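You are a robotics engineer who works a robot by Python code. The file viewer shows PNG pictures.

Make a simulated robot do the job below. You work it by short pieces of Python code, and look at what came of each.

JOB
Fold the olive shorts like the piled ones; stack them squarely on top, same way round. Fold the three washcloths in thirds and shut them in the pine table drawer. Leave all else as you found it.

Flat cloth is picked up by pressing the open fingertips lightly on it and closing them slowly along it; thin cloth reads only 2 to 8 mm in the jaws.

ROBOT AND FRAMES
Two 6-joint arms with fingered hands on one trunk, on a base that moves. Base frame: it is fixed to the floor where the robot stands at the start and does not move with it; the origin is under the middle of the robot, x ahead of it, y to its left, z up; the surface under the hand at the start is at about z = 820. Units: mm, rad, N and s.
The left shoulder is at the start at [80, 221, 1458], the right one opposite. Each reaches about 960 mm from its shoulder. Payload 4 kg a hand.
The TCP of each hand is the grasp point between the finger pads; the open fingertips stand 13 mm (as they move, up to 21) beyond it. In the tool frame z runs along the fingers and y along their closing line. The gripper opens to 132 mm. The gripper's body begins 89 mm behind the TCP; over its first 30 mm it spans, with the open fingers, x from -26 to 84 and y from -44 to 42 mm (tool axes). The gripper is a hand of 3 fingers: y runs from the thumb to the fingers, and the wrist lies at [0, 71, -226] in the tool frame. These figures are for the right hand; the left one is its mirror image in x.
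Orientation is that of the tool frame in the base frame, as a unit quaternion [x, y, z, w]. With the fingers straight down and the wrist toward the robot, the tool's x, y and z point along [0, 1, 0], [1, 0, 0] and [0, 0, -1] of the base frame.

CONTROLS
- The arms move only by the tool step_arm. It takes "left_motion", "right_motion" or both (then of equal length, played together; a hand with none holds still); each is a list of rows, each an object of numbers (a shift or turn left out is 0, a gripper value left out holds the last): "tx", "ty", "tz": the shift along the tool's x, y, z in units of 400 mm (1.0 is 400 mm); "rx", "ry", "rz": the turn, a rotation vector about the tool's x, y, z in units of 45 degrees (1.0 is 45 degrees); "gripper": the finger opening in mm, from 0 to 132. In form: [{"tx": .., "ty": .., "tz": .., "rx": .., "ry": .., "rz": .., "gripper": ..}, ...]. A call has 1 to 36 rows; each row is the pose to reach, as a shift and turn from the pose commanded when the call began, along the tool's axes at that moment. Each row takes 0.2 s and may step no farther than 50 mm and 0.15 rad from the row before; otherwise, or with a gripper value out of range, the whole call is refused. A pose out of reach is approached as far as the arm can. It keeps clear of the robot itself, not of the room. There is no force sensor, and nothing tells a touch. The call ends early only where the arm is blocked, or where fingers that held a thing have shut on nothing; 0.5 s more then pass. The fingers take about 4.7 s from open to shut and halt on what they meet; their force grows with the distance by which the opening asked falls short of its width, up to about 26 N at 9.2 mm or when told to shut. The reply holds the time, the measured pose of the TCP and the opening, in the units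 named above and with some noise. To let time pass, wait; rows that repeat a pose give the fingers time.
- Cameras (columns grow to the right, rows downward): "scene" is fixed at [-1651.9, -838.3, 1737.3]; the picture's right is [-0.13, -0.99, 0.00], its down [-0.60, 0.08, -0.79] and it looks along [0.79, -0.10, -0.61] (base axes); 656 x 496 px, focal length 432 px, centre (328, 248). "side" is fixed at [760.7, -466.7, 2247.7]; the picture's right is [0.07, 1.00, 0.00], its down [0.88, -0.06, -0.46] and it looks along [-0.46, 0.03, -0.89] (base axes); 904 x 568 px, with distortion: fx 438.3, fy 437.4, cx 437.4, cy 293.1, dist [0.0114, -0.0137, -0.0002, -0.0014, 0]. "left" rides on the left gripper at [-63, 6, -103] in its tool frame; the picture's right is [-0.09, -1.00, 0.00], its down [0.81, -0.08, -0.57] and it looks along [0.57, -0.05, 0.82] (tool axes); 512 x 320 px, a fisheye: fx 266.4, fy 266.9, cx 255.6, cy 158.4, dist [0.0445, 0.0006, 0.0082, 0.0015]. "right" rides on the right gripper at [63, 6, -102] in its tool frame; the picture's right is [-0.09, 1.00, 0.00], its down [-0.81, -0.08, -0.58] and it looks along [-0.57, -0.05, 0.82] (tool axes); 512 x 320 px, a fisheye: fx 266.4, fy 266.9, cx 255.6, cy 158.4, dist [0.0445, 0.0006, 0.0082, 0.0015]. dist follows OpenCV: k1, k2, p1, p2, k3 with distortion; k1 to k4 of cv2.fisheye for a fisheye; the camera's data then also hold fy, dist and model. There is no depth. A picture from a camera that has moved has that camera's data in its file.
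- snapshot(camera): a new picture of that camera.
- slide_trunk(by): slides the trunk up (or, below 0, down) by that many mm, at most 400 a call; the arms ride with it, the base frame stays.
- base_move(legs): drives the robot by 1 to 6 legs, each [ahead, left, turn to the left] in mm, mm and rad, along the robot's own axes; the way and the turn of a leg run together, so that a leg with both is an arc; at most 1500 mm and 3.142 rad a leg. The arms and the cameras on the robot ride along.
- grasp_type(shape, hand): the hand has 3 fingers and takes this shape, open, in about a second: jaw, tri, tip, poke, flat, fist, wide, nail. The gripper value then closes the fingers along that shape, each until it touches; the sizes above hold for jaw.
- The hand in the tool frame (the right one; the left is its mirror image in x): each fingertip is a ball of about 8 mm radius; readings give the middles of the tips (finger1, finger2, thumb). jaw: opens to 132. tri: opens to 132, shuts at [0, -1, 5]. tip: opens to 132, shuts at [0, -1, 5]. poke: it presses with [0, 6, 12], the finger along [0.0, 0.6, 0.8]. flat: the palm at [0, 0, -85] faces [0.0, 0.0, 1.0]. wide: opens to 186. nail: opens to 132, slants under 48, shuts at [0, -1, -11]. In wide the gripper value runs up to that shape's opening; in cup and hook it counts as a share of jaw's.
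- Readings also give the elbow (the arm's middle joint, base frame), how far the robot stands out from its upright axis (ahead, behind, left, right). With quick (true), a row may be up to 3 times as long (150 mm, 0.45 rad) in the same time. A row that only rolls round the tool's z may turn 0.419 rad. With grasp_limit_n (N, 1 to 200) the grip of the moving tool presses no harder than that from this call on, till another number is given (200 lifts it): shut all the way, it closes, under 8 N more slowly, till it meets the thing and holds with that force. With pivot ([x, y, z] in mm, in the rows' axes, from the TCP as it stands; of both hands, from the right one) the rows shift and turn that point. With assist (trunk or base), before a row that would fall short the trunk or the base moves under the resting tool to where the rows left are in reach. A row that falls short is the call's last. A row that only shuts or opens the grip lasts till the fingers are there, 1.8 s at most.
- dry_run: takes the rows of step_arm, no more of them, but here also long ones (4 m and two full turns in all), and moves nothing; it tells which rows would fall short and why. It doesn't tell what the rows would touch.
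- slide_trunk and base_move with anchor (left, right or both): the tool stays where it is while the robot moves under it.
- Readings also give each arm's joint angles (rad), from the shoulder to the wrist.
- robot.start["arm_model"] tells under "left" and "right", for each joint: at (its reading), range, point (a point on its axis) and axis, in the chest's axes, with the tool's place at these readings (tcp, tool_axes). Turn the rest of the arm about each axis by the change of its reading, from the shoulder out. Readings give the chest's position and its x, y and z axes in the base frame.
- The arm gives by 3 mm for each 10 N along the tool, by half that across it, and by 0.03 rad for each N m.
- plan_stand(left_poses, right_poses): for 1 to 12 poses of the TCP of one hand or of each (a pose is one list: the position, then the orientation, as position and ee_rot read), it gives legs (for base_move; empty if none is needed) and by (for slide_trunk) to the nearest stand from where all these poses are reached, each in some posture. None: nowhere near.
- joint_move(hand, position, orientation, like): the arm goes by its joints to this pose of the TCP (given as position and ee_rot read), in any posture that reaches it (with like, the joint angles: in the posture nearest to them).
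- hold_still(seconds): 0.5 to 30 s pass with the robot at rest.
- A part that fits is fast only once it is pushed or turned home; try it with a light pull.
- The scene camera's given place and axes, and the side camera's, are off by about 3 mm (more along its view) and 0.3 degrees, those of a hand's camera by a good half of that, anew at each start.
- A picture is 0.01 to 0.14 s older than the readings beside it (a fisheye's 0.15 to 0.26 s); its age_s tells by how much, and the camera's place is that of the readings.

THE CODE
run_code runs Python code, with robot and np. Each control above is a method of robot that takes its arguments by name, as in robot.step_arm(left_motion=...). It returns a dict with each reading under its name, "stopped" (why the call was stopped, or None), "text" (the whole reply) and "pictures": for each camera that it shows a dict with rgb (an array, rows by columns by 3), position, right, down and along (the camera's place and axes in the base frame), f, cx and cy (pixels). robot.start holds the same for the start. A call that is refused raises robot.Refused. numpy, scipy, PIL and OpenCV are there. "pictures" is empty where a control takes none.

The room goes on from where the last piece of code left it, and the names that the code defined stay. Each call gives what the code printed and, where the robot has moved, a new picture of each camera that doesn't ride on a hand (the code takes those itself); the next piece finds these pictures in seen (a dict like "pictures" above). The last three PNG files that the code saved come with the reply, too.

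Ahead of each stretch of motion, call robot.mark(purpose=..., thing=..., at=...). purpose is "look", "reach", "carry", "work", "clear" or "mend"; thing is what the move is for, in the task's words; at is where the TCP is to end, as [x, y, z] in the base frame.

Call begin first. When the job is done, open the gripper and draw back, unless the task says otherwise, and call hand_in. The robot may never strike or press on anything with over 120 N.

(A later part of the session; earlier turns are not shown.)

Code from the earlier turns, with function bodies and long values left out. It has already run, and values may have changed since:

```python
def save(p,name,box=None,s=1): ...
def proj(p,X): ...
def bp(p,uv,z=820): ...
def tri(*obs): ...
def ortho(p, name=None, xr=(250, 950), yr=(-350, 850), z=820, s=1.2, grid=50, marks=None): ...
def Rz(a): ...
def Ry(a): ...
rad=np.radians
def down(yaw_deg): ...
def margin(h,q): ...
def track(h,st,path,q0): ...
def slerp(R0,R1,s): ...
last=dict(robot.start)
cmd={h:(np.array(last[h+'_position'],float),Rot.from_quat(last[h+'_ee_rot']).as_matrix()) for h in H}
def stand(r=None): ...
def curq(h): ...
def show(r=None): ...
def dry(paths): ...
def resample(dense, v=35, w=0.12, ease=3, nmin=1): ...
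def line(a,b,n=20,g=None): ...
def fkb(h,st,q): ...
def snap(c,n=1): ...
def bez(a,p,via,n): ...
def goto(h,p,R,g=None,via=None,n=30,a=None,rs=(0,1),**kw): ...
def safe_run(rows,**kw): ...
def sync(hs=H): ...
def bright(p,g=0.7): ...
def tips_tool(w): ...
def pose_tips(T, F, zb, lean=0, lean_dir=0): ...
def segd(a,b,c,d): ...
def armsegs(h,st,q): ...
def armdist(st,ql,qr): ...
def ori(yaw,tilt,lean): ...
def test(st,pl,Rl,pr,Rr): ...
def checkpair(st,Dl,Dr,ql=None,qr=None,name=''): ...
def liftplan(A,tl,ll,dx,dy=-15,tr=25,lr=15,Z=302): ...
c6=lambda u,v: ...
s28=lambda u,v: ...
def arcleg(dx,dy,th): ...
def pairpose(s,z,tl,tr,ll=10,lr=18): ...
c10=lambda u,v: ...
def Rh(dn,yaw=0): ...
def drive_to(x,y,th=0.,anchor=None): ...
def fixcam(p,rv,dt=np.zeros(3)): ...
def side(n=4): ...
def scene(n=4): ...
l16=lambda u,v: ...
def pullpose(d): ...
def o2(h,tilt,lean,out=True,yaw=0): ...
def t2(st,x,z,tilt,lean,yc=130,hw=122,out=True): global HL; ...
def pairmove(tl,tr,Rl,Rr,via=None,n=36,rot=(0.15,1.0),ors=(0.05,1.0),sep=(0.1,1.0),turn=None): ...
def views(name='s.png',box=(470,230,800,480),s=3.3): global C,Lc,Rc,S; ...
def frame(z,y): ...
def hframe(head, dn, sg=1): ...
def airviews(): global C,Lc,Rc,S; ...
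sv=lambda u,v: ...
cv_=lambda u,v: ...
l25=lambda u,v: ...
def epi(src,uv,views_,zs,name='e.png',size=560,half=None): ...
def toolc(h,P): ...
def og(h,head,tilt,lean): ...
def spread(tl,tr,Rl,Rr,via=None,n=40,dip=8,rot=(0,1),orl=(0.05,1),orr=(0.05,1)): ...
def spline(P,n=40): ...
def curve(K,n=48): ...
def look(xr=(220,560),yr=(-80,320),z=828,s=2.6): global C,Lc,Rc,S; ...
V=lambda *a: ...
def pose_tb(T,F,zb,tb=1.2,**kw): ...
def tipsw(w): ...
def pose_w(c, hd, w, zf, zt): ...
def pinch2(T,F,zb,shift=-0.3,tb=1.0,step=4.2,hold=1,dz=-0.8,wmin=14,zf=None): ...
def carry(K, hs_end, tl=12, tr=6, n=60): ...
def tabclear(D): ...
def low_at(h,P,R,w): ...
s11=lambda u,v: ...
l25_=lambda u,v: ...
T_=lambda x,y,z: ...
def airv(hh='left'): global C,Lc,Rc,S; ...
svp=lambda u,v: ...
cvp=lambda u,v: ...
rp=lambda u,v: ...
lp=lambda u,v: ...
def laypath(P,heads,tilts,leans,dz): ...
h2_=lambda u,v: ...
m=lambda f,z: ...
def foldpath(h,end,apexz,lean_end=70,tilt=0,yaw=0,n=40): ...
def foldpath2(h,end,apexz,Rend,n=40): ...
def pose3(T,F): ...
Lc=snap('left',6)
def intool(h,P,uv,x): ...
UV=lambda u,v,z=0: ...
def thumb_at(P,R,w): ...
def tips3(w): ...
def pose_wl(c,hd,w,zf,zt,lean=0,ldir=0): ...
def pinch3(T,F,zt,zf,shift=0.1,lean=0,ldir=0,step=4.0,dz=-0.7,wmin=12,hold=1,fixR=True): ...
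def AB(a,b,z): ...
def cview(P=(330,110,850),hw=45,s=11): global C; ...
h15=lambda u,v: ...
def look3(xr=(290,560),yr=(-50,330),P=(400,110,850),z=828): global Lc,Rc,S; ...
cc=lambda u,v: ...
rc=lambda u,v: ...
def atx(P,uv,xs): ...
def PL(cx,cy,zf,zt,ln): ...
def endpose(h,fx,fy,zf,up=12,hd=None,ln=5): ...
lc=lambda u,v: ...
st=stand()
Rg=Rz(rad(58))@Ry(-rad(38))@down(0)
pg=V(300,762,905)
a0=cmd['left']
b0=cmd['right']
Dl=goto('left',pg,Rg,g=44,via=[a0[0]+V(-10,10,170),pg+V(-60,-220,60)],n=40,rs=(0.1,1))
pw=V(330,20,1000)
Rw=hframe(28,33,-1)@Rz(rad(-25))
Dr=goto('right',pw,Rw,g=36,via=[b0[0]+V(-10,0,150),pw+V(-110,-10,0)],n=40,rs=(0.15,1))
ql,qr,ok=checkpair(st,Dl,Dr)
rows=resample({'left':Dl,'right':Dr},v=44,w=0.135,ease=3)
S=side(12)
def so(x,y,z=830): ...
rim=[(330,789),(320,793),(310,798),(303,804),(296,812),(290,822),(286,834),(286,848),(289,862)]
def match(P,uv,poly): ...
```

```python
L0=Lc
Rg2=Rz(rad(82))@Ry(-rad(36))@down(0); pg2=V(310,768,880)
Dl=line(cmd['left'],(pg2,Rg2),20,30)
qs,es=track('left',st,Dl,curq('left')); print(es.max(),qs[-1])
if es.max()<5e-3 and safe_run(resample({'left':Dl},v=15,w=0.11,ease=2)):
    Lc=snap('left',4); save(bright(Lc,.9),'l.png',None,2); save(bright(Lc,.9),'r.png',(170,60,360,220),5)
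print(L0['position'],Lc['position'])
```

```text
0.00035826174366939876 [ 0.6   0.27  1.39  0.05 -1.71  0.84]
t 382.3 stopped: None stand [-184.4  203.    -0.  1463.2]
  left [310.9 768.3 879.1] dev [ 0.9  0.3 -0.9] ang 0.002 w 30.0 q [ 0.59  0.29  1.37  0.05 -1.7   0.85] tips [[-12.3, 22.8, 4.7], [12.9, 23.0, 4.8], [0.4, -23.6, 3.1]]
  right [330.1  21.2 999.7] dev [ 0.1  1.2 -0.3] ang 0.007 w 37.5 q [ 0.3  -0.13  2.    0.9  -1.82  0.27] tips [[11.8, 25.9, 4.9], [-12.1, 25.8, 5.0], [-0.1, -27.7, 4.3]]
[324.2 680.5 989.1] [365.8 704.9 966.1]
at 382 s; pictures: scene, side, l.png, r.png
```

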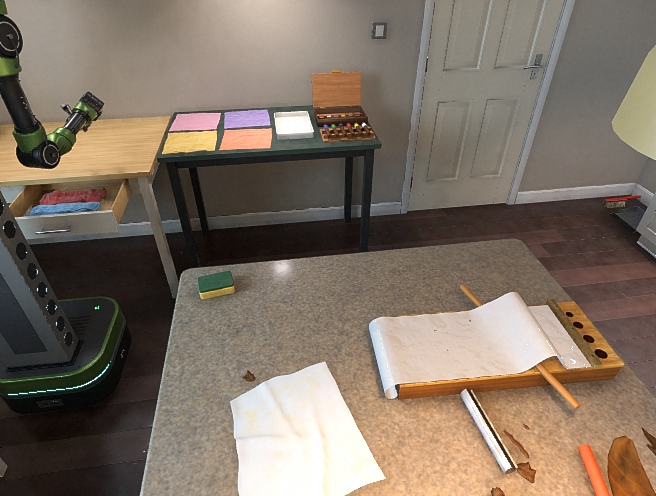

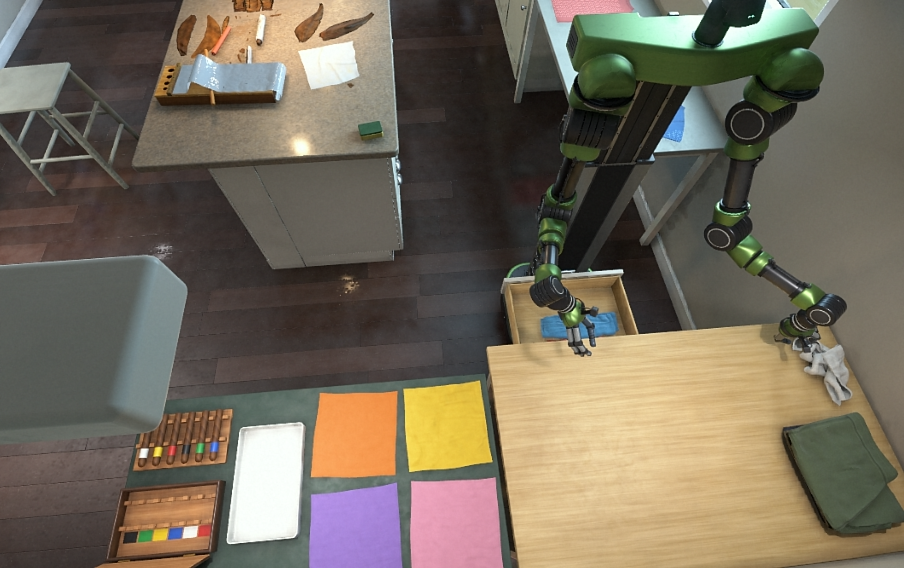

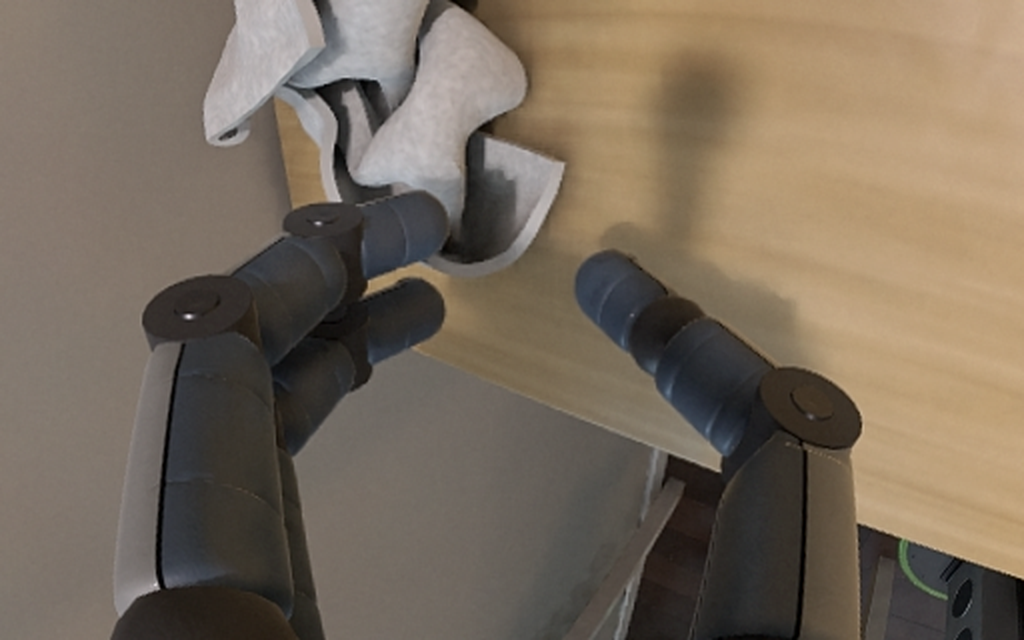

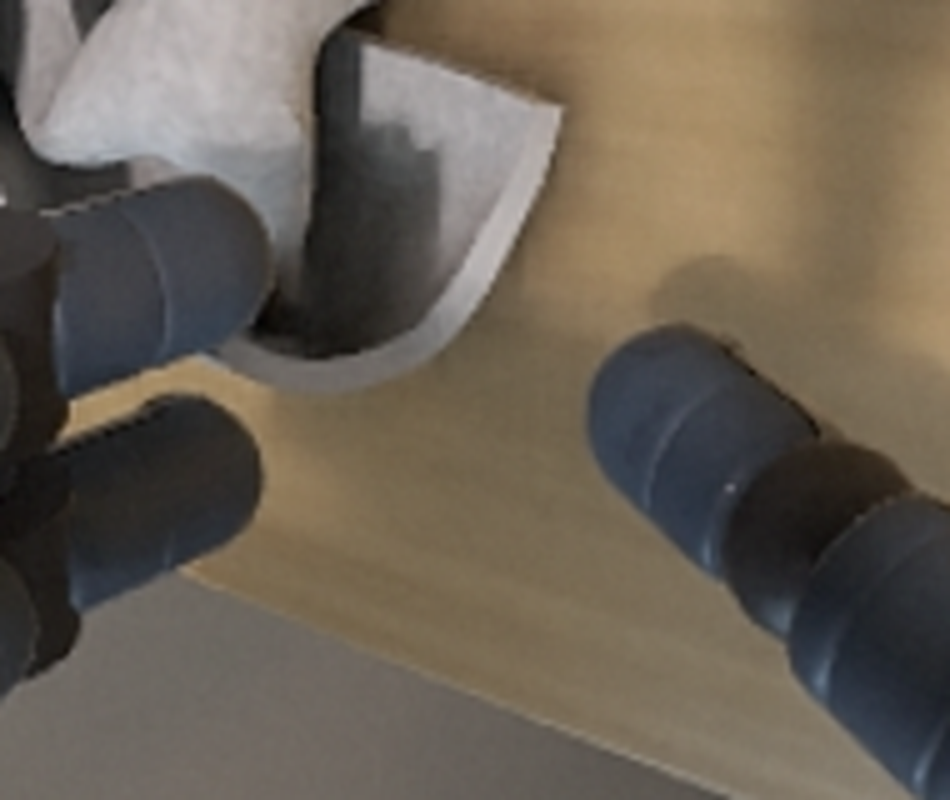

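```python
a_=lambda u,v:(170+u/6-.5,10+v/6-.5); b_=lambda u,v:(170+u/5-.5,60+v/5-.5)
def match2(P,uv,Q,poly):
    best=None
    for q_ in curve(poly,120):
        X,e=tri((P,uv),(Q,tuple(q_)))
        if best is None or e[0]<best[1]: best=(X.round(1),round(e[0],2))
    return best
rim0=[a_(*u) for u in ((703,385),(706,470),(690,570),(660,670),(610,735),(540,762),(440,752),(330,738),(220,705))]
print('corner',tri((L0,a_(705,385)),(Lc,b_(558,107))))
for uv in ((530,175),(490,250),(450,315),(400,360),(330,375),(270,365)): print(uv,match2(Lc,b_(*uv),L0,rim0))
edge0=[a_(*u) for u in ((705,385),(620,398),(540,415),(470,430))]
for uv in ((480,80),(400,50)): print('edge',uv,match2(Lc,b_(*uv),L0,edge0))
lobe0=[a_(*u) for u in ((565,270),(530,345),(465,410),(470,480),(495,570),(515,660),(535,710))]
for uv in ((315,70),(315,170),(303,270)): print('lobe',uv,match2(Lc,b_(*uv),L0,lobe0))
print('lobe tip',tri((L0,a_(560,270)),(Lc,h2_(524,85))))
print('g3',tri((L0,h2_(356,105)),(Lc,h2_(323,45))))
```

```text
corner (array([327.16, 785.16, 829.6 ]), [0.1677430963469785, 0.1677430963466955])
(530, 175) (array([316.8, 791.1, 826.6]), 0.01)
(490, 250) (array([307.5, 794. , 831.2]), 0.08)
(450, 315) (array([299.8, 796.5, 836.7]), 0.14)
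(400, 360) (array([292.8, 803. , 839.4]), 0.01)
(330, 375) (array([289.2, 812.9, 842.2]), 0.05)
(270, 365) (array([291.8, 818.2, 848.5]), 0.17)
edge (480, 80) (array([329. , 796.6, 829.6]), 0.01)
edge (400, 50) (array([330.6, 811.9, 825.7]), 0.05)
lobe (315, 70) (array([331.2, 811.9, 843. ]), 0.04)
lobe (315, 170) (array([321.6, 805.1, 851.7]), 0.0)
lobe (303, 270) (array([303. , 817.7, 840.9]), 0.01)
lobe tip (array([348.08, 807.72, 817.71]), [0.33110857459161536, 0.3311085745916115])
g3 (array([365.77, 825.5 , 881.15]), [0.07331168281150374, 0.07331168281139946])
at 382 s; pictures: none, as the robot has not moved
```

```python
save(bright(L0,1.0),'l.png',(120,0,260,130),7); save(bright(Lc,1.0),'r.png',(90,0,250,120),6.5)
for nm in ('Lc','L0'): print(nm,proj(globals()[nm],[V(366,825,881),V(327,785,830)]).round())
```

```text
Lc [[162.  22.]
 [281.  81.]]
L0 [[178.  52.]
 [287.  74.]]
at 382 s; pictures: l.png, r.png
```

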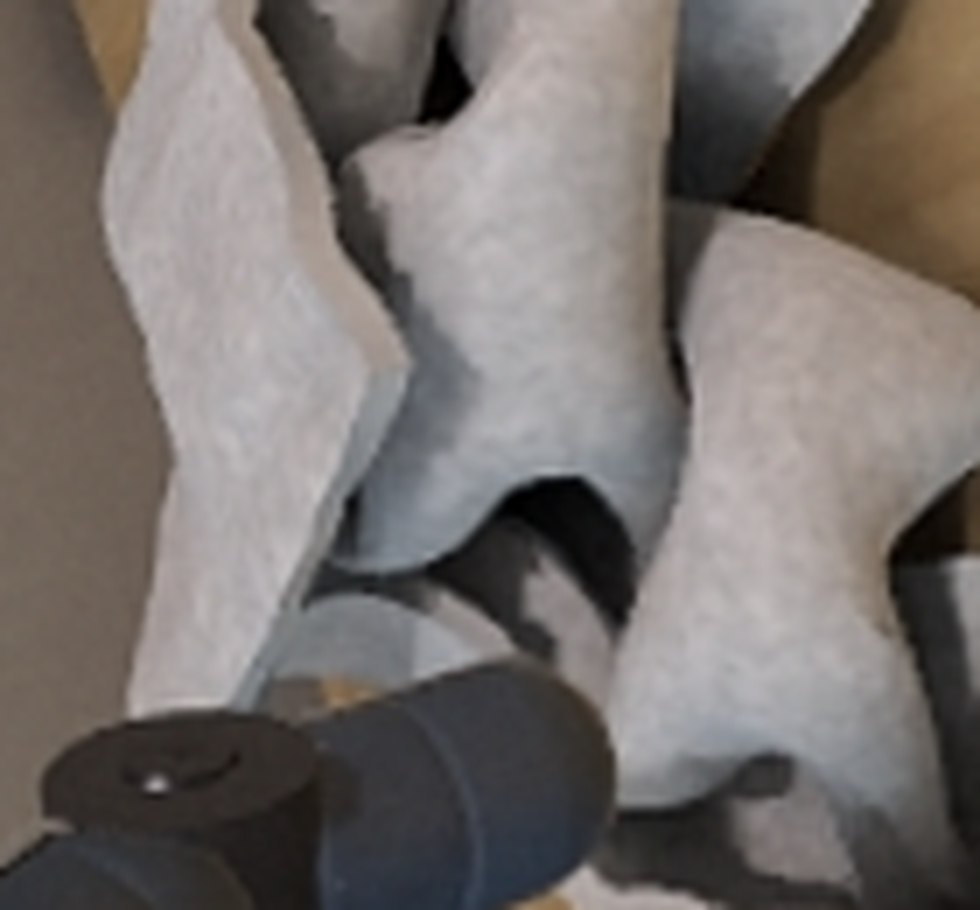

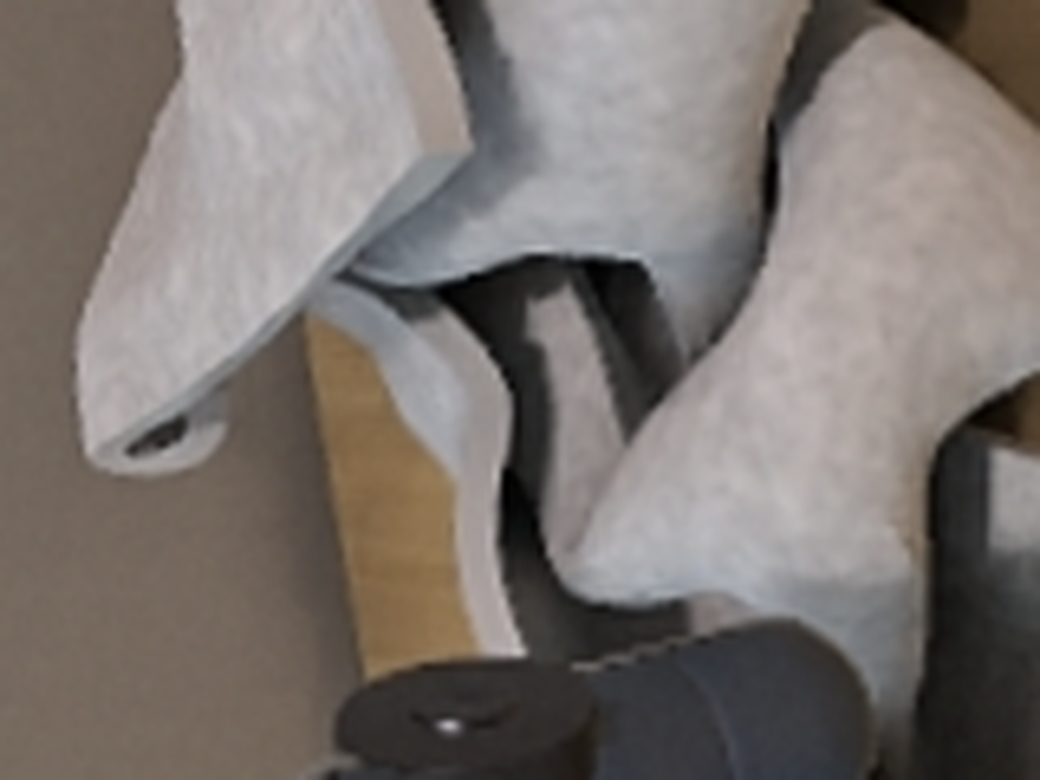

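```python
a_=lambda u,v:(120+u/7-.5,v/7-.5); b_=lambda u,v:(90+u/6.5-.5,v/6.5-.5)
for nm,p_,q_ in (('corner bottom',(410,365),(472,150)),('corner top',(368,372),(420,155)),('shadow tip',(485,375),(545,140)),('lobe tip',(335,563),(350,270)),('arch',(545,478),(560,255)),('lobe2 tip',(612,770),(570,575))):
    print(nm,tri((L0,a_(*p_)),(Lc,b_(*q_))))
e1=[a_(*u) for u in ((408,368),(370,470),(320,560),(275,650),(245,710))]
for uv in ((410,205),(340,265),(270,320),(200,385)): print('edge to wall',match2(Lc,b_(*uv),L0,e1))
e2=[a_(*u) for u in ((410,362),(380,300),(342,240),(328,180),(290,90),(255,20))]
for uv in ((462,90),(445,30)): print('edge fwd',match2(Lc,b_(*uv),L0,e2))
# shadows
sh=[a_(*u) for u in ((485,375),(430,310),(390,250),(355,180))]
for uv in ((520,90),(495,30)): print('shadow',match2(Lc,b_(*uv),L0,sh))
```

```text
corner bottom (array([365.56, 823.47, 882.16]), [0.0010151249180405824, 0.0010151249178480468])
corner top (array([365.68, 823.44, 887.03]), [0.032143941910129155, 0.03214394191022232])
shadow tip (array([365.62, 832.69, 867.26]), [0.439556523768031, 0.4395565237680609])
lobe tip (array([355.5 , 860.55, 872.91]), [0.7228983977280311, 0.72289839772801])
arch (array([354.63, 838.22, 861.26]), [1.4499342210571373, 1.4499342210572432])
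lobe2 tip (array([322.45, 844.71, 860.51]), [0.626673339215881, 0.6266733392155288])
edge to wall (array([361.5, 838.9, 878.3]), 0.0)
edge to wall (array([356.7, 850.7, 879. ]), 0.01)
edge to wall (array([351.6, 867. , 878.2]), 0.04)
edge to wall (array([345.2, 881.1, 880. ]), 0.13)
edge fwd (array([370.3, 822. , 883.6]), 0.0)
edge fwd (array([375.2, 824. , 883.3]), 0.01)
shadow (array([370. , 826.1, 875. ]), 0.02)
shadow (array([375.1, 826.3, 876.8]), 0.01)
at 382 s; pictures: none, as the robot has not moved
```

```python
g3=V(365.6,823.5,0); dg=V(np.cos(rad(62)),np.sin(rad(62)),0)
def two(T,F,hd=62):
    # pose from the thumb's and the fingers' middles (3D), closing in the upright plane of heading hd
    d=F-T; L=np.linalg.norm(d); w=L-16.5; Ft,Tt=tipsw(w); e=Ft-Tt
    ln=np.arctan2(d[2],np.hypot(d[0],d[1]))+np.arctan2(e[2],e[1])
    R=Rz(rad(hd))@Ry(-ln)@down(0); return (T+F)/2-R@((Ft+Tt)/2),R,float(w),np.degrees(ln)
G=lambda d,z: g3+dg*d+V(0,0,z)
p1,R1,w1,ln=two(G(-13,871.5),G(38,898)); print(p1,w1,ln)
a0=cmd['left']
Dl=[(p_,slerp(a0[1],R1,min(1,i/20)),w1) for i,p_ in enumerate(bez(a0[0],p1,[a0[0]+V(15,12,38),p1+V(-6,-10,40)],30))]
qs,es=track('left',st,Dl,curq('left')); print(es.max(),qs[-1])
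rows=resample({'left':Dl},v=16,w=0.11,ease=2)
print([(r[0]+tips3(w1)@r[1].T)[2].round().tolist() for r in rows['left']])
robot.mark(purpose='reach',thing='grey washcloth: top corner',at=[float(x) for x in p1])
if es.max()<5e-3 and safe_run(rows):
    Lc=snap('left',4); save(bright(Lc,.9),'l.png',None,2)
```

```text
[370.59 832.89 888.64] 40.97390712314592 28.92212686968973
0.00032877008749687133 [ 0.69  0.59  0.94  0.07 -1.71  0.4 ]
[[309.0, 749.0, 866.0], [314.0, 755.0, 878.0], [321.0, 763.0, 887.0], [329.0, 772.0, 893.0], [337.0, 783.0, 896.0], [344.0, 793.0, 895.0], [353.0, 803.0, 889.0], [358.0, 810.0, 878.0], [359.0, 812.0, 871.0]]
t 384.5 stopped: None stand [-184.4  203.    -0.  1463.2]
  left [371.5 834.2 887.6] dev [ 0.91  1.31 -1.04] ang 0.005 w 40.6 q [ 0.68  0.61  0.91  0.07 -1.7   0.4 ] tips [[-11.8, 27.7, 5.5], [11.8, 27.9, 5.1], [-0.5, -30.1, 4.9]]
  right [330.2  21.7 999.7] dev [ 0.2  1.7 -0.3] ang 0.006 w 37.5 q [ 0.3  -0.13  2.    0.9  -1.82  0.27] tips [[11.8, 25.9, 4.9], [-12.1, 25.8, 5.0], [-0.1, -27.7, 4.3]]
at 385 s; pictures: scene, side, l.png
```

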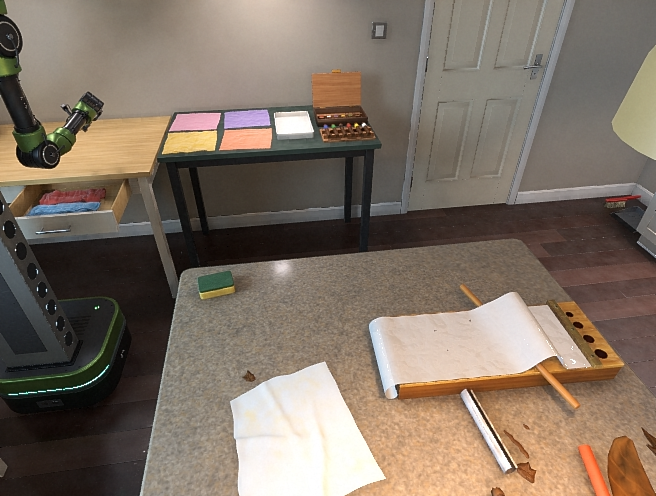

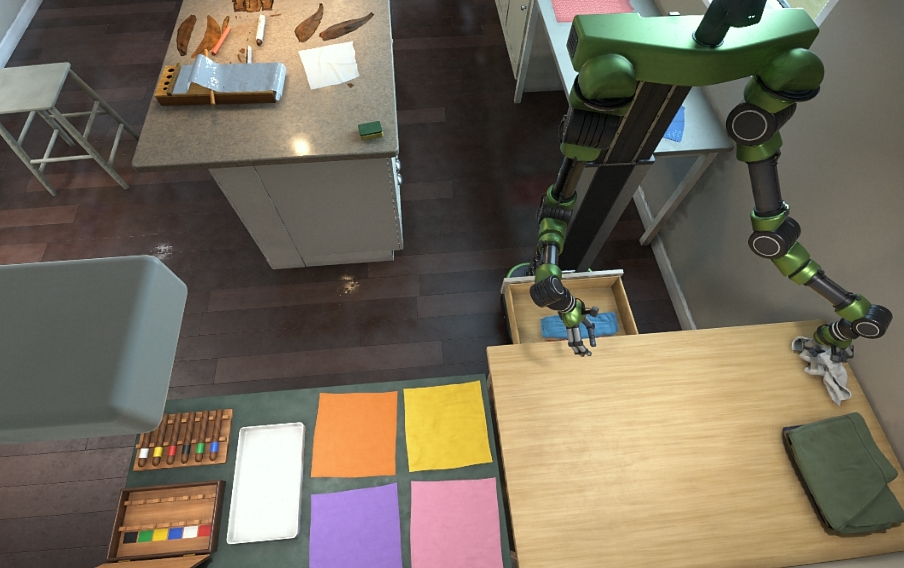

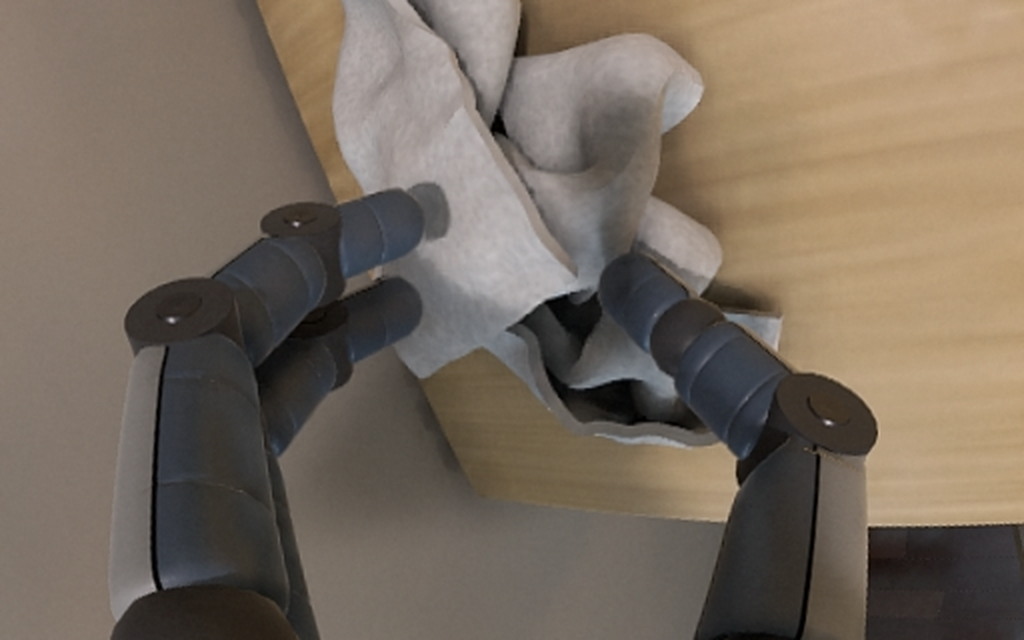

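```python
Kc=[(-13,871.5,38,898),(-7,871,40,891),(-1,871,39,888),(4,871.5,36,887),(8,873,32,887),(10,874.5,28.5,887),(10.5,876,26,887)]
rows=[]
for td,tz,fd,fz in curve(Kc,9)[1:]:
    p_,R_,w_,ln=two(G(td,tz),G(fd,fz)); rows.append((p_,R_,max(0,w_-2)))
rows+=[(rows[-1][0],rows[-1][1],0)]*2
print([round(r[2]) for r in rows])
if safe_run({'left':rows}):
    Lc=snap('left',4); save(bright(Lc,.9),'l.png',None,2)
```

```text
[35, 30, 25, 20, 14, 9, 5, 3, 1, 0, 0]
t 387.4 stopped: None stand [-184.4  203.    -0.  1463.2]
  left [374.6 839.8 882.3] dev [ 0.9   1.08 -0.65] ang 0.003 w 0.0 q [ 0.65  0.46  1.09 -0.02 -1.5   0.43] tips [[-12.0, 7.5, 6.9], [12.6, 5.5, 4.6], [0.1, -7.9, 4.3]]
  right [330.2  21.4 999.7] dev [ 0.2  1.4 -0.3] ang 0.005 w 37.5 q [ 0.3  -0.13  2.    0.9  -1.82  0.27] tips [[11.8, 25.9, 4.9], [-12.1, 25.8, 5.0], [-0.1, -27.7, 4.3]]
at 387 s; pictures: scene, side, l.png
```

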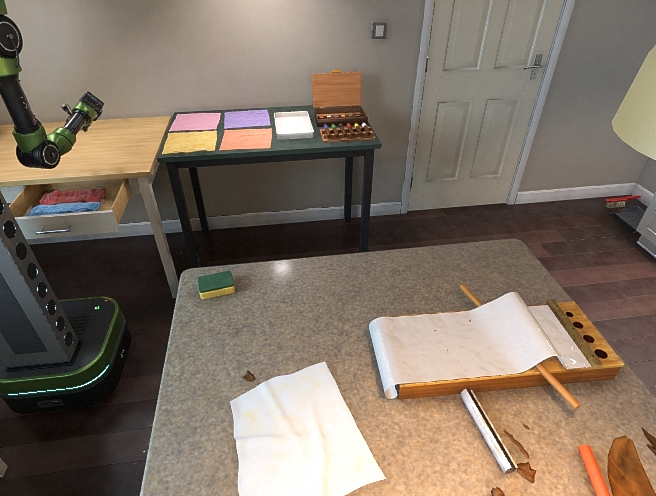

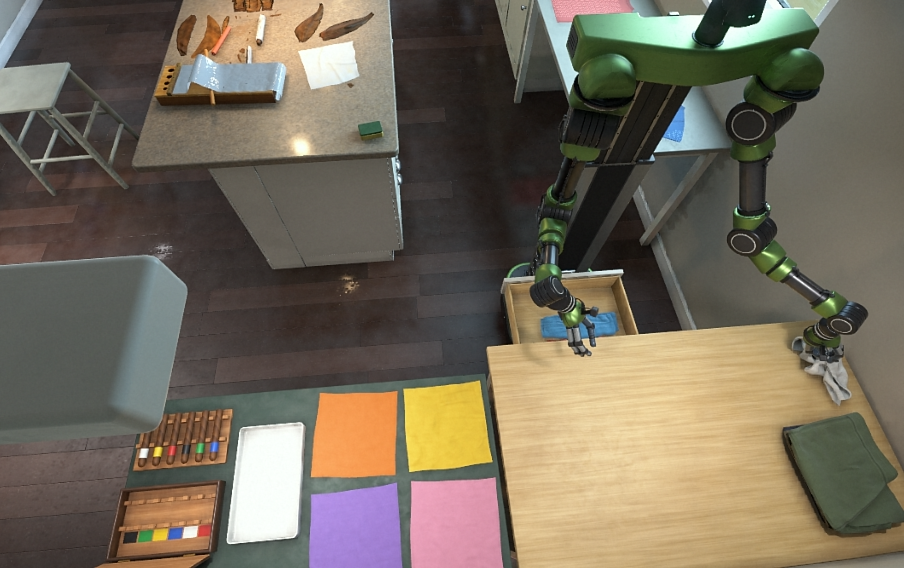

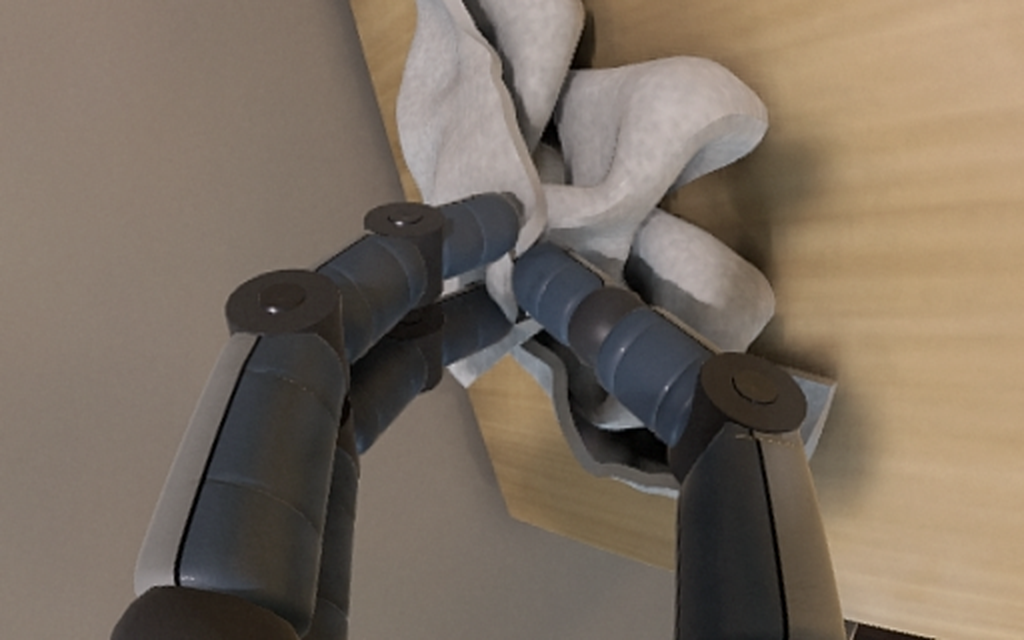

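```python
Lc=snap('left',6); save(bright(Lc,.8),'l.png',(205,70,315,190),8)
print(last['text'])
for uv in ((514,320),(492,280),(520,252),(543,225)): print(uv,[intool('left',Lc,h2_(*uv),x).round().tolist() for x in (-18,-12,-6,0,6,12)])
```

```text
clock: 387.4
left_position: [374.6, 839.8, 882.3]
left_ee_rot: [0.225, 0.903, 0.354, 0.09]
left_width: 0.0
left_shape: jaw
left_fingertips: [[-12.0, 7.5, 6.9], [12.6, 5.5, 4.6], [0.1, -7.9, 4.3]]
left_joint angles: [0.649, 0.456, 0.0, 1.091, -0.017, -1.501, 0.433]
left_elbow: [52.0, 544.0, 1143.0]
right_position: [330.2, 21.4, 999.7]
right_ee_rot: [0.787, 0.392, 0.476, -0.01]
right_width: 37.5
right_shape: jaw
right_fingertips: [[11.8, 25.9, 4.9], [-12.1, 25.8, 5.0], [-0.1, -27.7, 4.3]]
right_joint angles: [0.304, -0.133, 0.0, 1.995, 0.901, -1.82, 0.272]
right_elbow: [-118.0, -15.0, 1087.0]
left joints allow a turn about the tool's z of: [3.665, -2.269]
trunk travel left (down, up): [-716.0, 124.0]
robot x, y, heading: [-184.4, 203.0, -0.004]
stands out: [610.0, 290.0, 670.0, 380.0]
chest position: [-183.5, 203.6, 1463.2]
chest axes: [[1.0, -0.0007, -0.002], [0.0007, 1.0, -0.0008], [0.002, 0.0008, 1.0]]
(514, 320) [[-18.0, 2.0, -39.0], [-12.0, 2.0, -30.0], [-6.0, 1.0, -22.0], [0.0, 0.0, -13.0], [6.0, -0.0, -5.0], [12.0, -1.0, 4.0]]
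(492, 280) [[-18.0, 6.0, -28.0], [-12.0, 6.0, -18.0], [-6.0, 5.0, -8.0], [0.0, 5.0, 2.0], [6.0, 5.0, 12.0], [12.0, 5.0, 22.0]]
(520, 252) [[-18.0, 1.0, -17.0], [-12.0, 0.0, -6.0], [-6.0, -1.0, 5.0], [0.0, -1.0, 17.0], [6.0, -2.0, 28.0], [12.0, -3.0, 39.0]]
(543, 225) [[-18.0, -4.0, -5.0], [-12.0, -5.0, 8.0], [-6.0, -7.0, 21.0], [0.0, -8.0, 34.0], [6.0, -10.0, 47.0], [12.0, -11.0, 60.0]]
at 387 s; pictures: l.png
```

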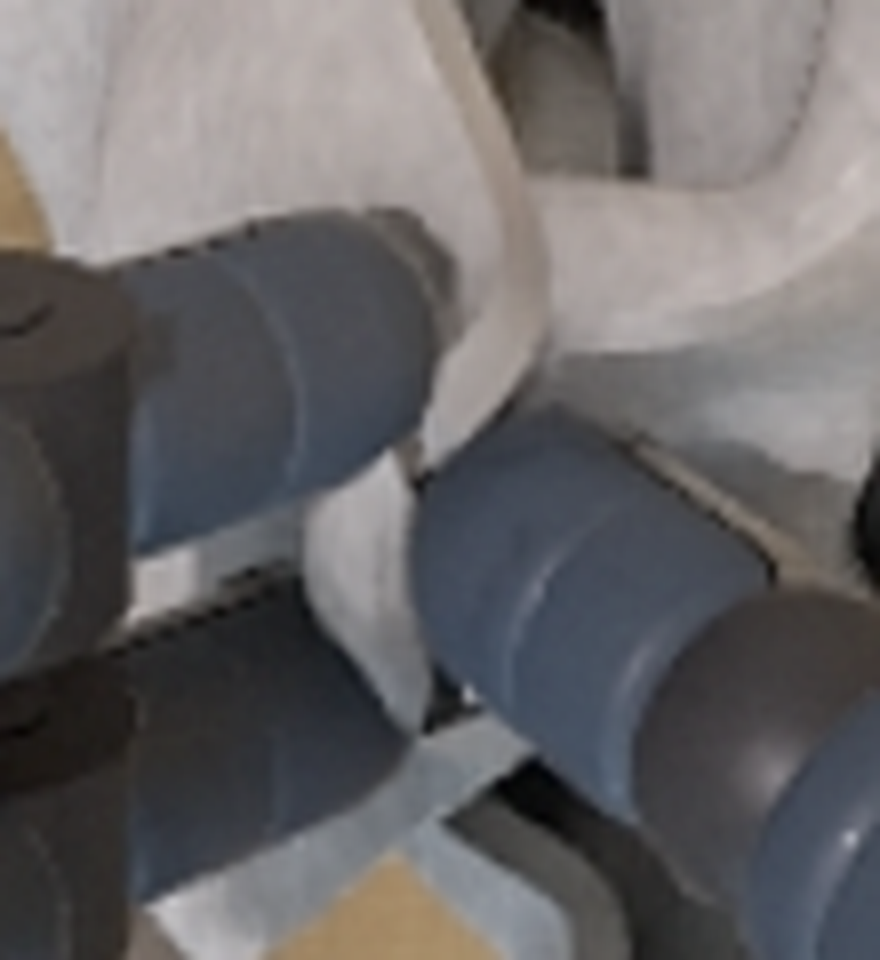

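```python
print('g1 now',bp(Lc,h2_(835,382),830).round(1),'before (327,785)')
print('lobe tip',bp(Lc,h2_(775,305),830).round(1),bp(L0,h2_(528,110),830).round(1))
S=side(10); ortho(bright(S,1.0),'o.png',(260,560),(740,1000),z=830,s=3.2)
```

```text
g1 now [328.5 784.7 830. ] before (327,785)
lobe tip [350.4 799.9 830. ] [345.9 798.3 830. ]
at 387 s; pictures: o.png
```

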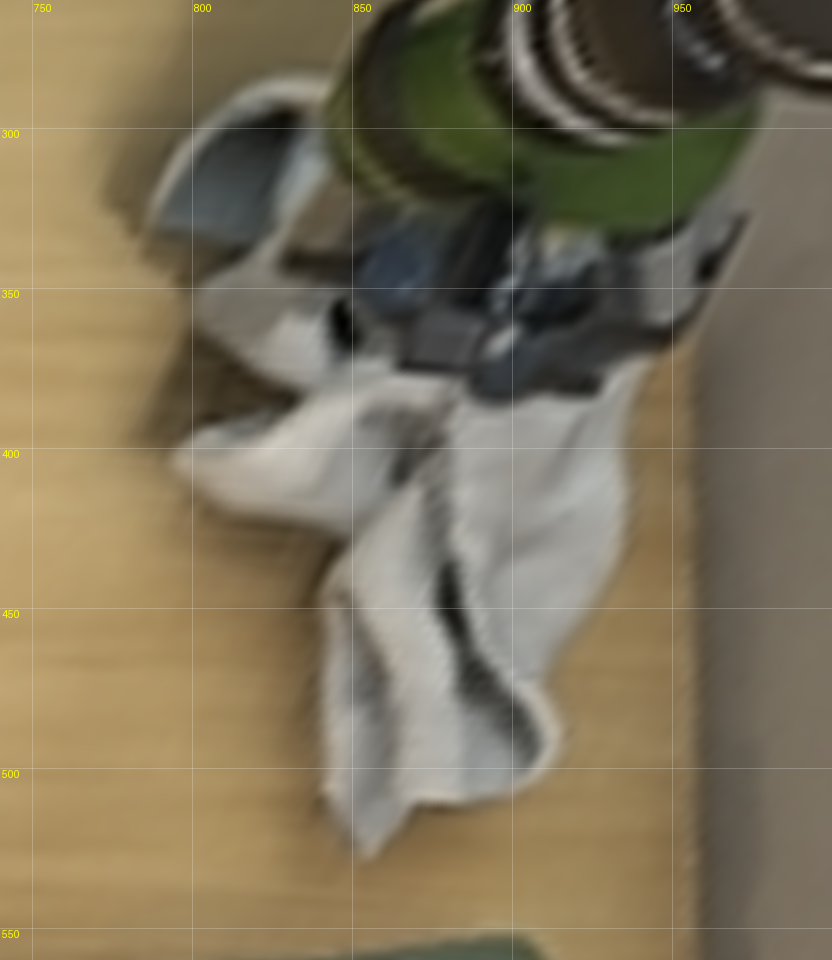

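```python
Rq=lambda ln:Rz(rad(62))@Ry(-rad(ln))@down(0)
rows=[]
for td,tz,ln,w_ in ((10,874,41,14),(9.5,871,44,20),(9.5,869.5,47,26),(10,869,50,30),(12,868.5,50,30),(17,868.5,50,30),(22,868.5,50,30),(26,869.5,50,30),(27,872,50,30)):
    we=max(0,min(30,5.6*len(rows))); rows.append((thumb_at(G(td,tz),Rq(ln),we),Rq(ln),w_))
robot.mark(purpose='mend',thing='grey washcloth: shallow hold on the corner',at=[float(x) for x in rows[-1][0]])
if safe_run({'left':rows}):
    Lc=snap('left',4); save(bright(Lc,.9),'l.png',None,2)
```

```text
t 389.9 stopped: None stand [-184.4  203.    -0.  1463.2]
  left [385.4 859.6 890.5] dev [ 0.99  0.72 -1.21] ang 0.004 w 30.2 q [ 0.65  0.45  1.08 -0.07 -1.38  0.45] tips [[-11.9, 22.4, 4.4], [11.8, 23.3, 5.5], [-0.2, -24.1, 3.4]]
  right [330.1  21.4 999.7] dev [ 0.1  1.4 -0.3] ang 0.005 w 37.5 q [ 0.3  -0.13  2.    0.9  -1.82  0.27] tips [[11.8, 25.9, 4.9], [-12.1, 25.8, 5.0], [-0.1, -27.7, 4.3]]
at 390 s; pictures: scene, side, l.png
```

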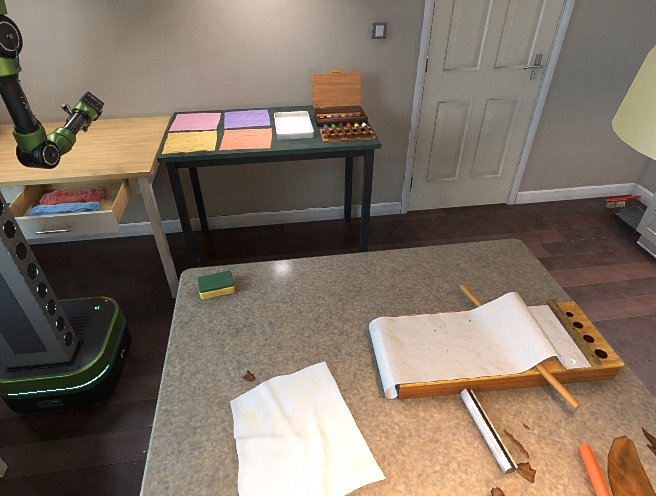

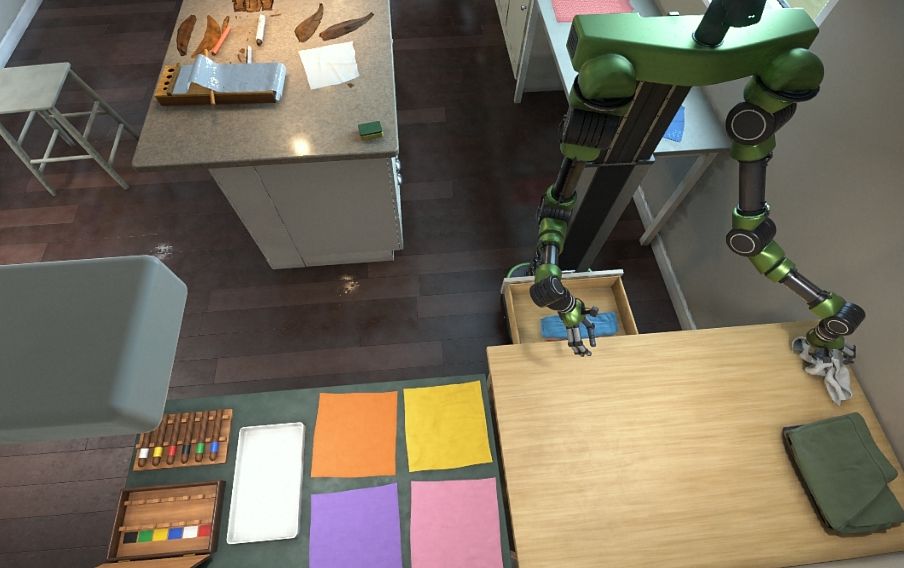

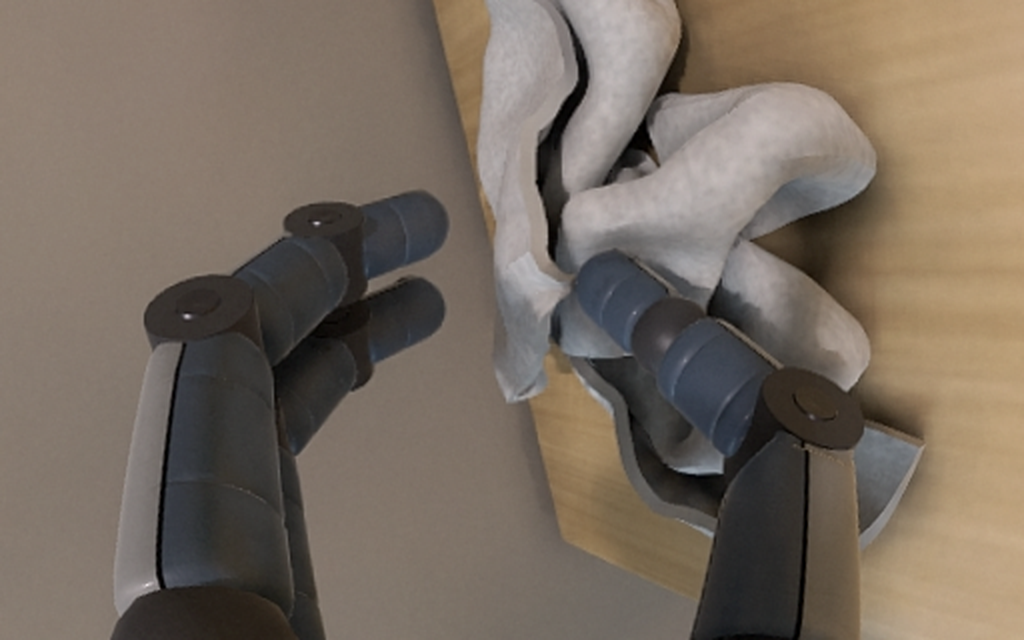

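```python
L1=Lc=snap('left',6); save(bright(Lc,.9),'l.png',(225,70,345,215),6.5)
S=side(10); ortho(bright(S,1.0),'o.png',(260,560),(740,1000),z=830,s=3.2)
for uv in ((572,279),(528,253),(540,262),(550,320),(537,150)): print(uv,[intool('left',Lc,h2_(*uv),x).round().tolist() for x in (-18,-12,-6,0,6,12)])
```

```text
(572, 279) [[-18.0, -8.0, -25.0], [-12.0, -10.0, -15.0], [-6.0, -12.0, -5.0], [0.0, -14.0, 6.0], [6.0, -16.0, 16.0], [12.0, -17.0, 26.0]]
(528, 253) [[-18.0, -1.0, -17.0], [-12.0, -1.0, -6.0], [-6.0, -2.0, 5.0], [-0.0, -3.0, 17.0], [6.0, -4.0, 28.0], [12.0, -5.0, 39.0]]
(540, 262) [[-18.0, -3.0, -20.0], [-12.0, -4.0, -9.0], [-6.0, -5.0, 2.0], [-0.0, -6.0, 13.0], [6.0, -8.0, 24.0], [12.0, -9.0, 34.0]]
(550, 320) [[-18.0, -3.0, -38.0], [-12.0, -5.0, -29.0], [-6.0, -6.0, -21.0], [0.0, -7.0, -12.0], [6.0, -9.0, -3.0], [12.0, -10.0, 5.0]]
(537, 150) [[-18.0, -5.0, 47.0], [-12.0, -6.0, 66.0], [-6.0, -8.0, 86.0], [0.0, -10.0, 106.0], [6.0, -11.0, 126.0], [12.0, -13.0, 146.0]]
at 390 s; pictures: l.png, o.png
```

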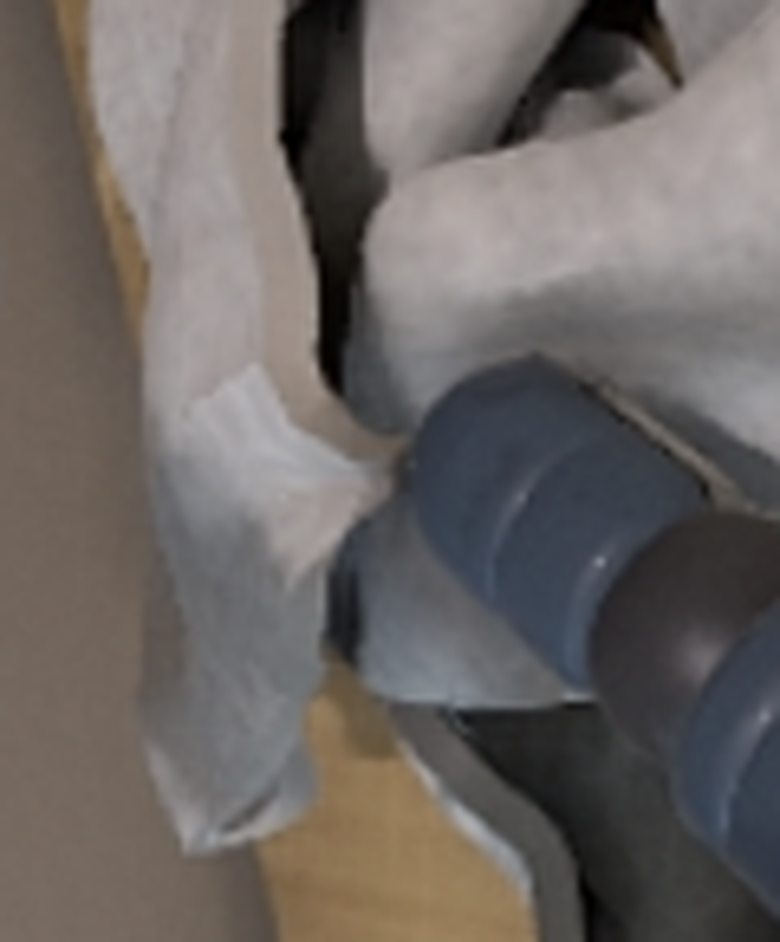

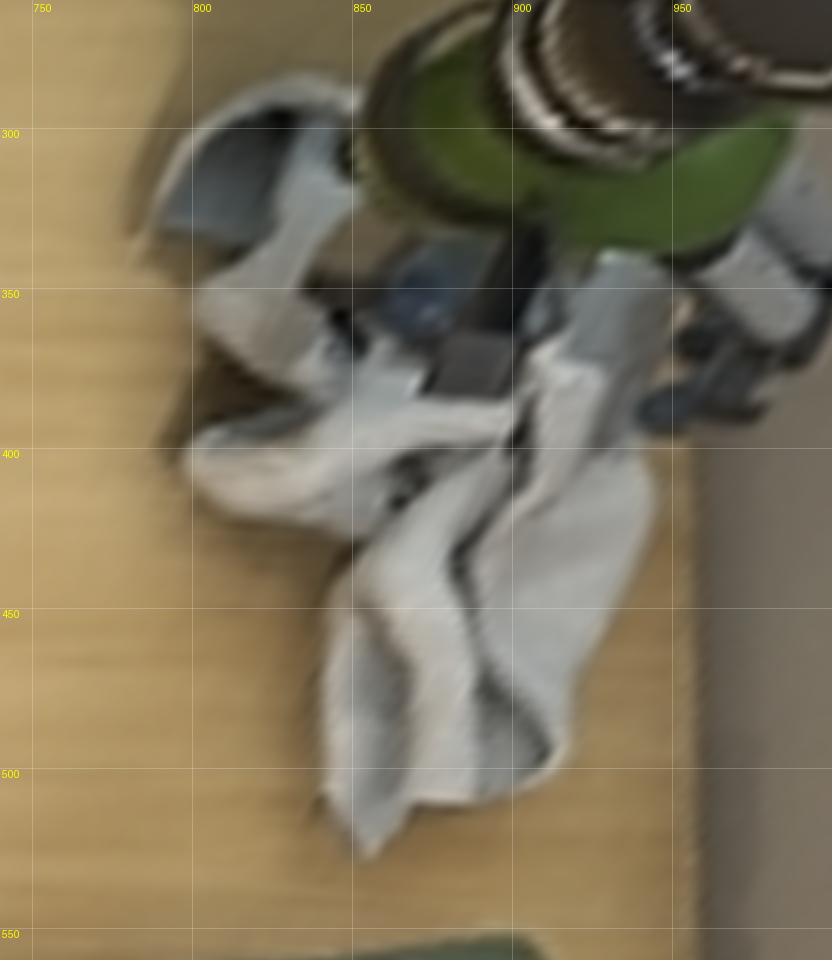

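```python
st=stand(); show()
a0=cmd['left']
back=[(a0[0]-dg*s_+V(0,0,z_),a0[1],None) for s_,z_ in ((0,0),(10,0.5),(22,3),(34,10))]
wg=26
pH,RH=pose_w((288,801),213,wg,868,872)
n=50; pts=bez(back[-1][0],pH,[back[-1][0]-dg*35+V(0,0,30),pH+V(0,-12,22)],n)
Dl=[]
for i,p_ in enumerate(pts):
    s=i/n; hd=62+(213-62)*np.clip((s-0.05)/0.92,0,1); ln=50*(1-s)**1.1
    R_=Rz(rad(hd))@Ry(-rad(ln))@down(0); R_=slerp(R_,RH,np.clip((s-0.85)/0.15,0,1)); Dl.append((p_,R_,wg))
qs,es=track('left',st,back+Dl,curq('left')); print(es.max(),qs[-1],np.min([margin('left',q) for q in qs],0))
print('max wrist y',max(fkb('left',st,q)[2][4][1] for q in qs).round(),'low tips',min((r[0]+tips3(wg)@r[1].T)[:,2].min() for r in Dl).round())
rows=resample({'left':back+Dl[1:]},v=18,w=0.14,ease=2); print(len(rows['left'])); print(dry(rows))
```

```text
t 389.9 stopped: None stand [-184.4  203.    -0.  1463.2]
  left [385.4 859.6 890.5] dev [ 0.99  0.72 -1.21] ang 0.004 w 30.2 q [ 0.65  0.45  1.08 -0.07 -1.38  0.45] tips [[-11.9, 22.4, 4.4], [11.8, 23.3, 5.5], [-0.2, -24.1, 3.4]]
  right [330.1  21.4 999.7] dev [ 0.1  1.4 -0.3] ang 0.005 w 37.5 q [ 0.3  -0.13  2.    0.9  -1.82  0.27] tips [[11.8, 25.9, 4.9], [-12.1, 25.8, 5.0], [-0.1, -27.7, 4.3]]
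0.0009983589835229328 [ 0.81  0.21  1.47  0.19 -0.96  2.86] [1.05 1.37 1.07 2.48 0.31 0.14]
max wrist y 799.0 low tips 876.0
24
every row is in reach
left fingertips at the last pose, as now bent (base frame): [[263.0, 800.0, 875.0], [276.0, 780.0, 875.0], [309.0, 815.0, 878.0]]
at 390 s; pictures: scene, side
```

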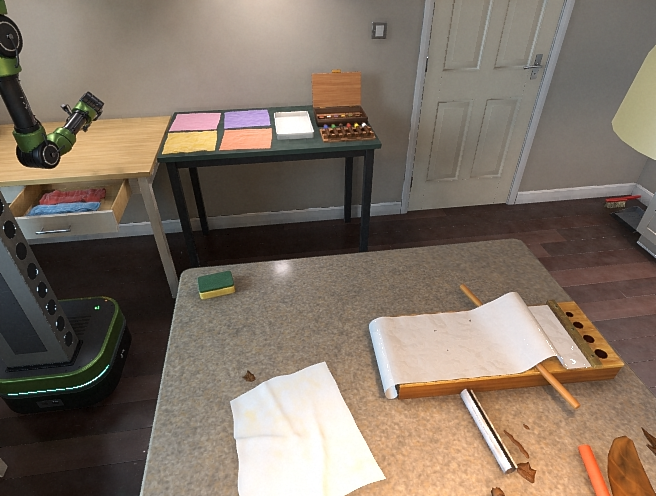

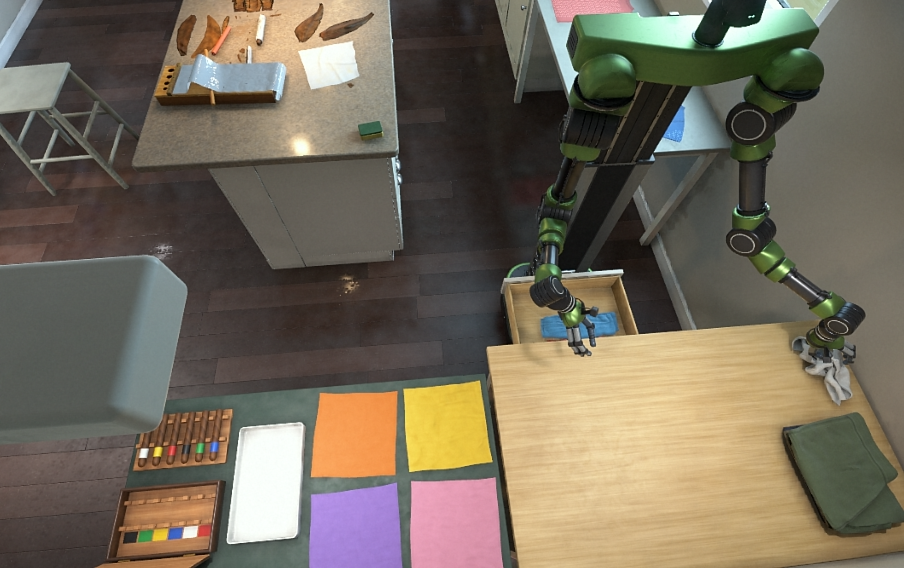

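```python
robot.mark(purpose='mend',thing='grey washcloth: corner slid away',at=[float(x) for x in back[-1][0]])
if safe_run(resample({'left':back},v=12,ease=1)):
    L2=Lc=snap('left',5); save(bright(Lc,.9),'l.png',None,2)
```

```text
t 391.1 stopped: None stand [-184.4  203.    -0.  1463.2]
  left [369.7 829.8 900.6] dev [ 1.25  0.94 -1.11] ang 0.005 w 30.2 q [ 0.62  0.35  1.26 -0.08 -1.46  0.47] tips [[-11.9, 22.4, 4.4], [11.8, 23.3, 5.5], [-0.2, -24.1, 3.4]]
  right [330.1  21.2 999.6] dev [ 0.1  1.2 -0.4] ang 0.005 w 37.5 q [ 0.3  -0.13  2.    0.9  -1.82  0.27] tips [[11.8, 25.9, 4.9], [-12.1, 25.8, 5.0], [-0.1, -27.7, 4.3]]
at 391 s; pictures: scene, side, l.png
```

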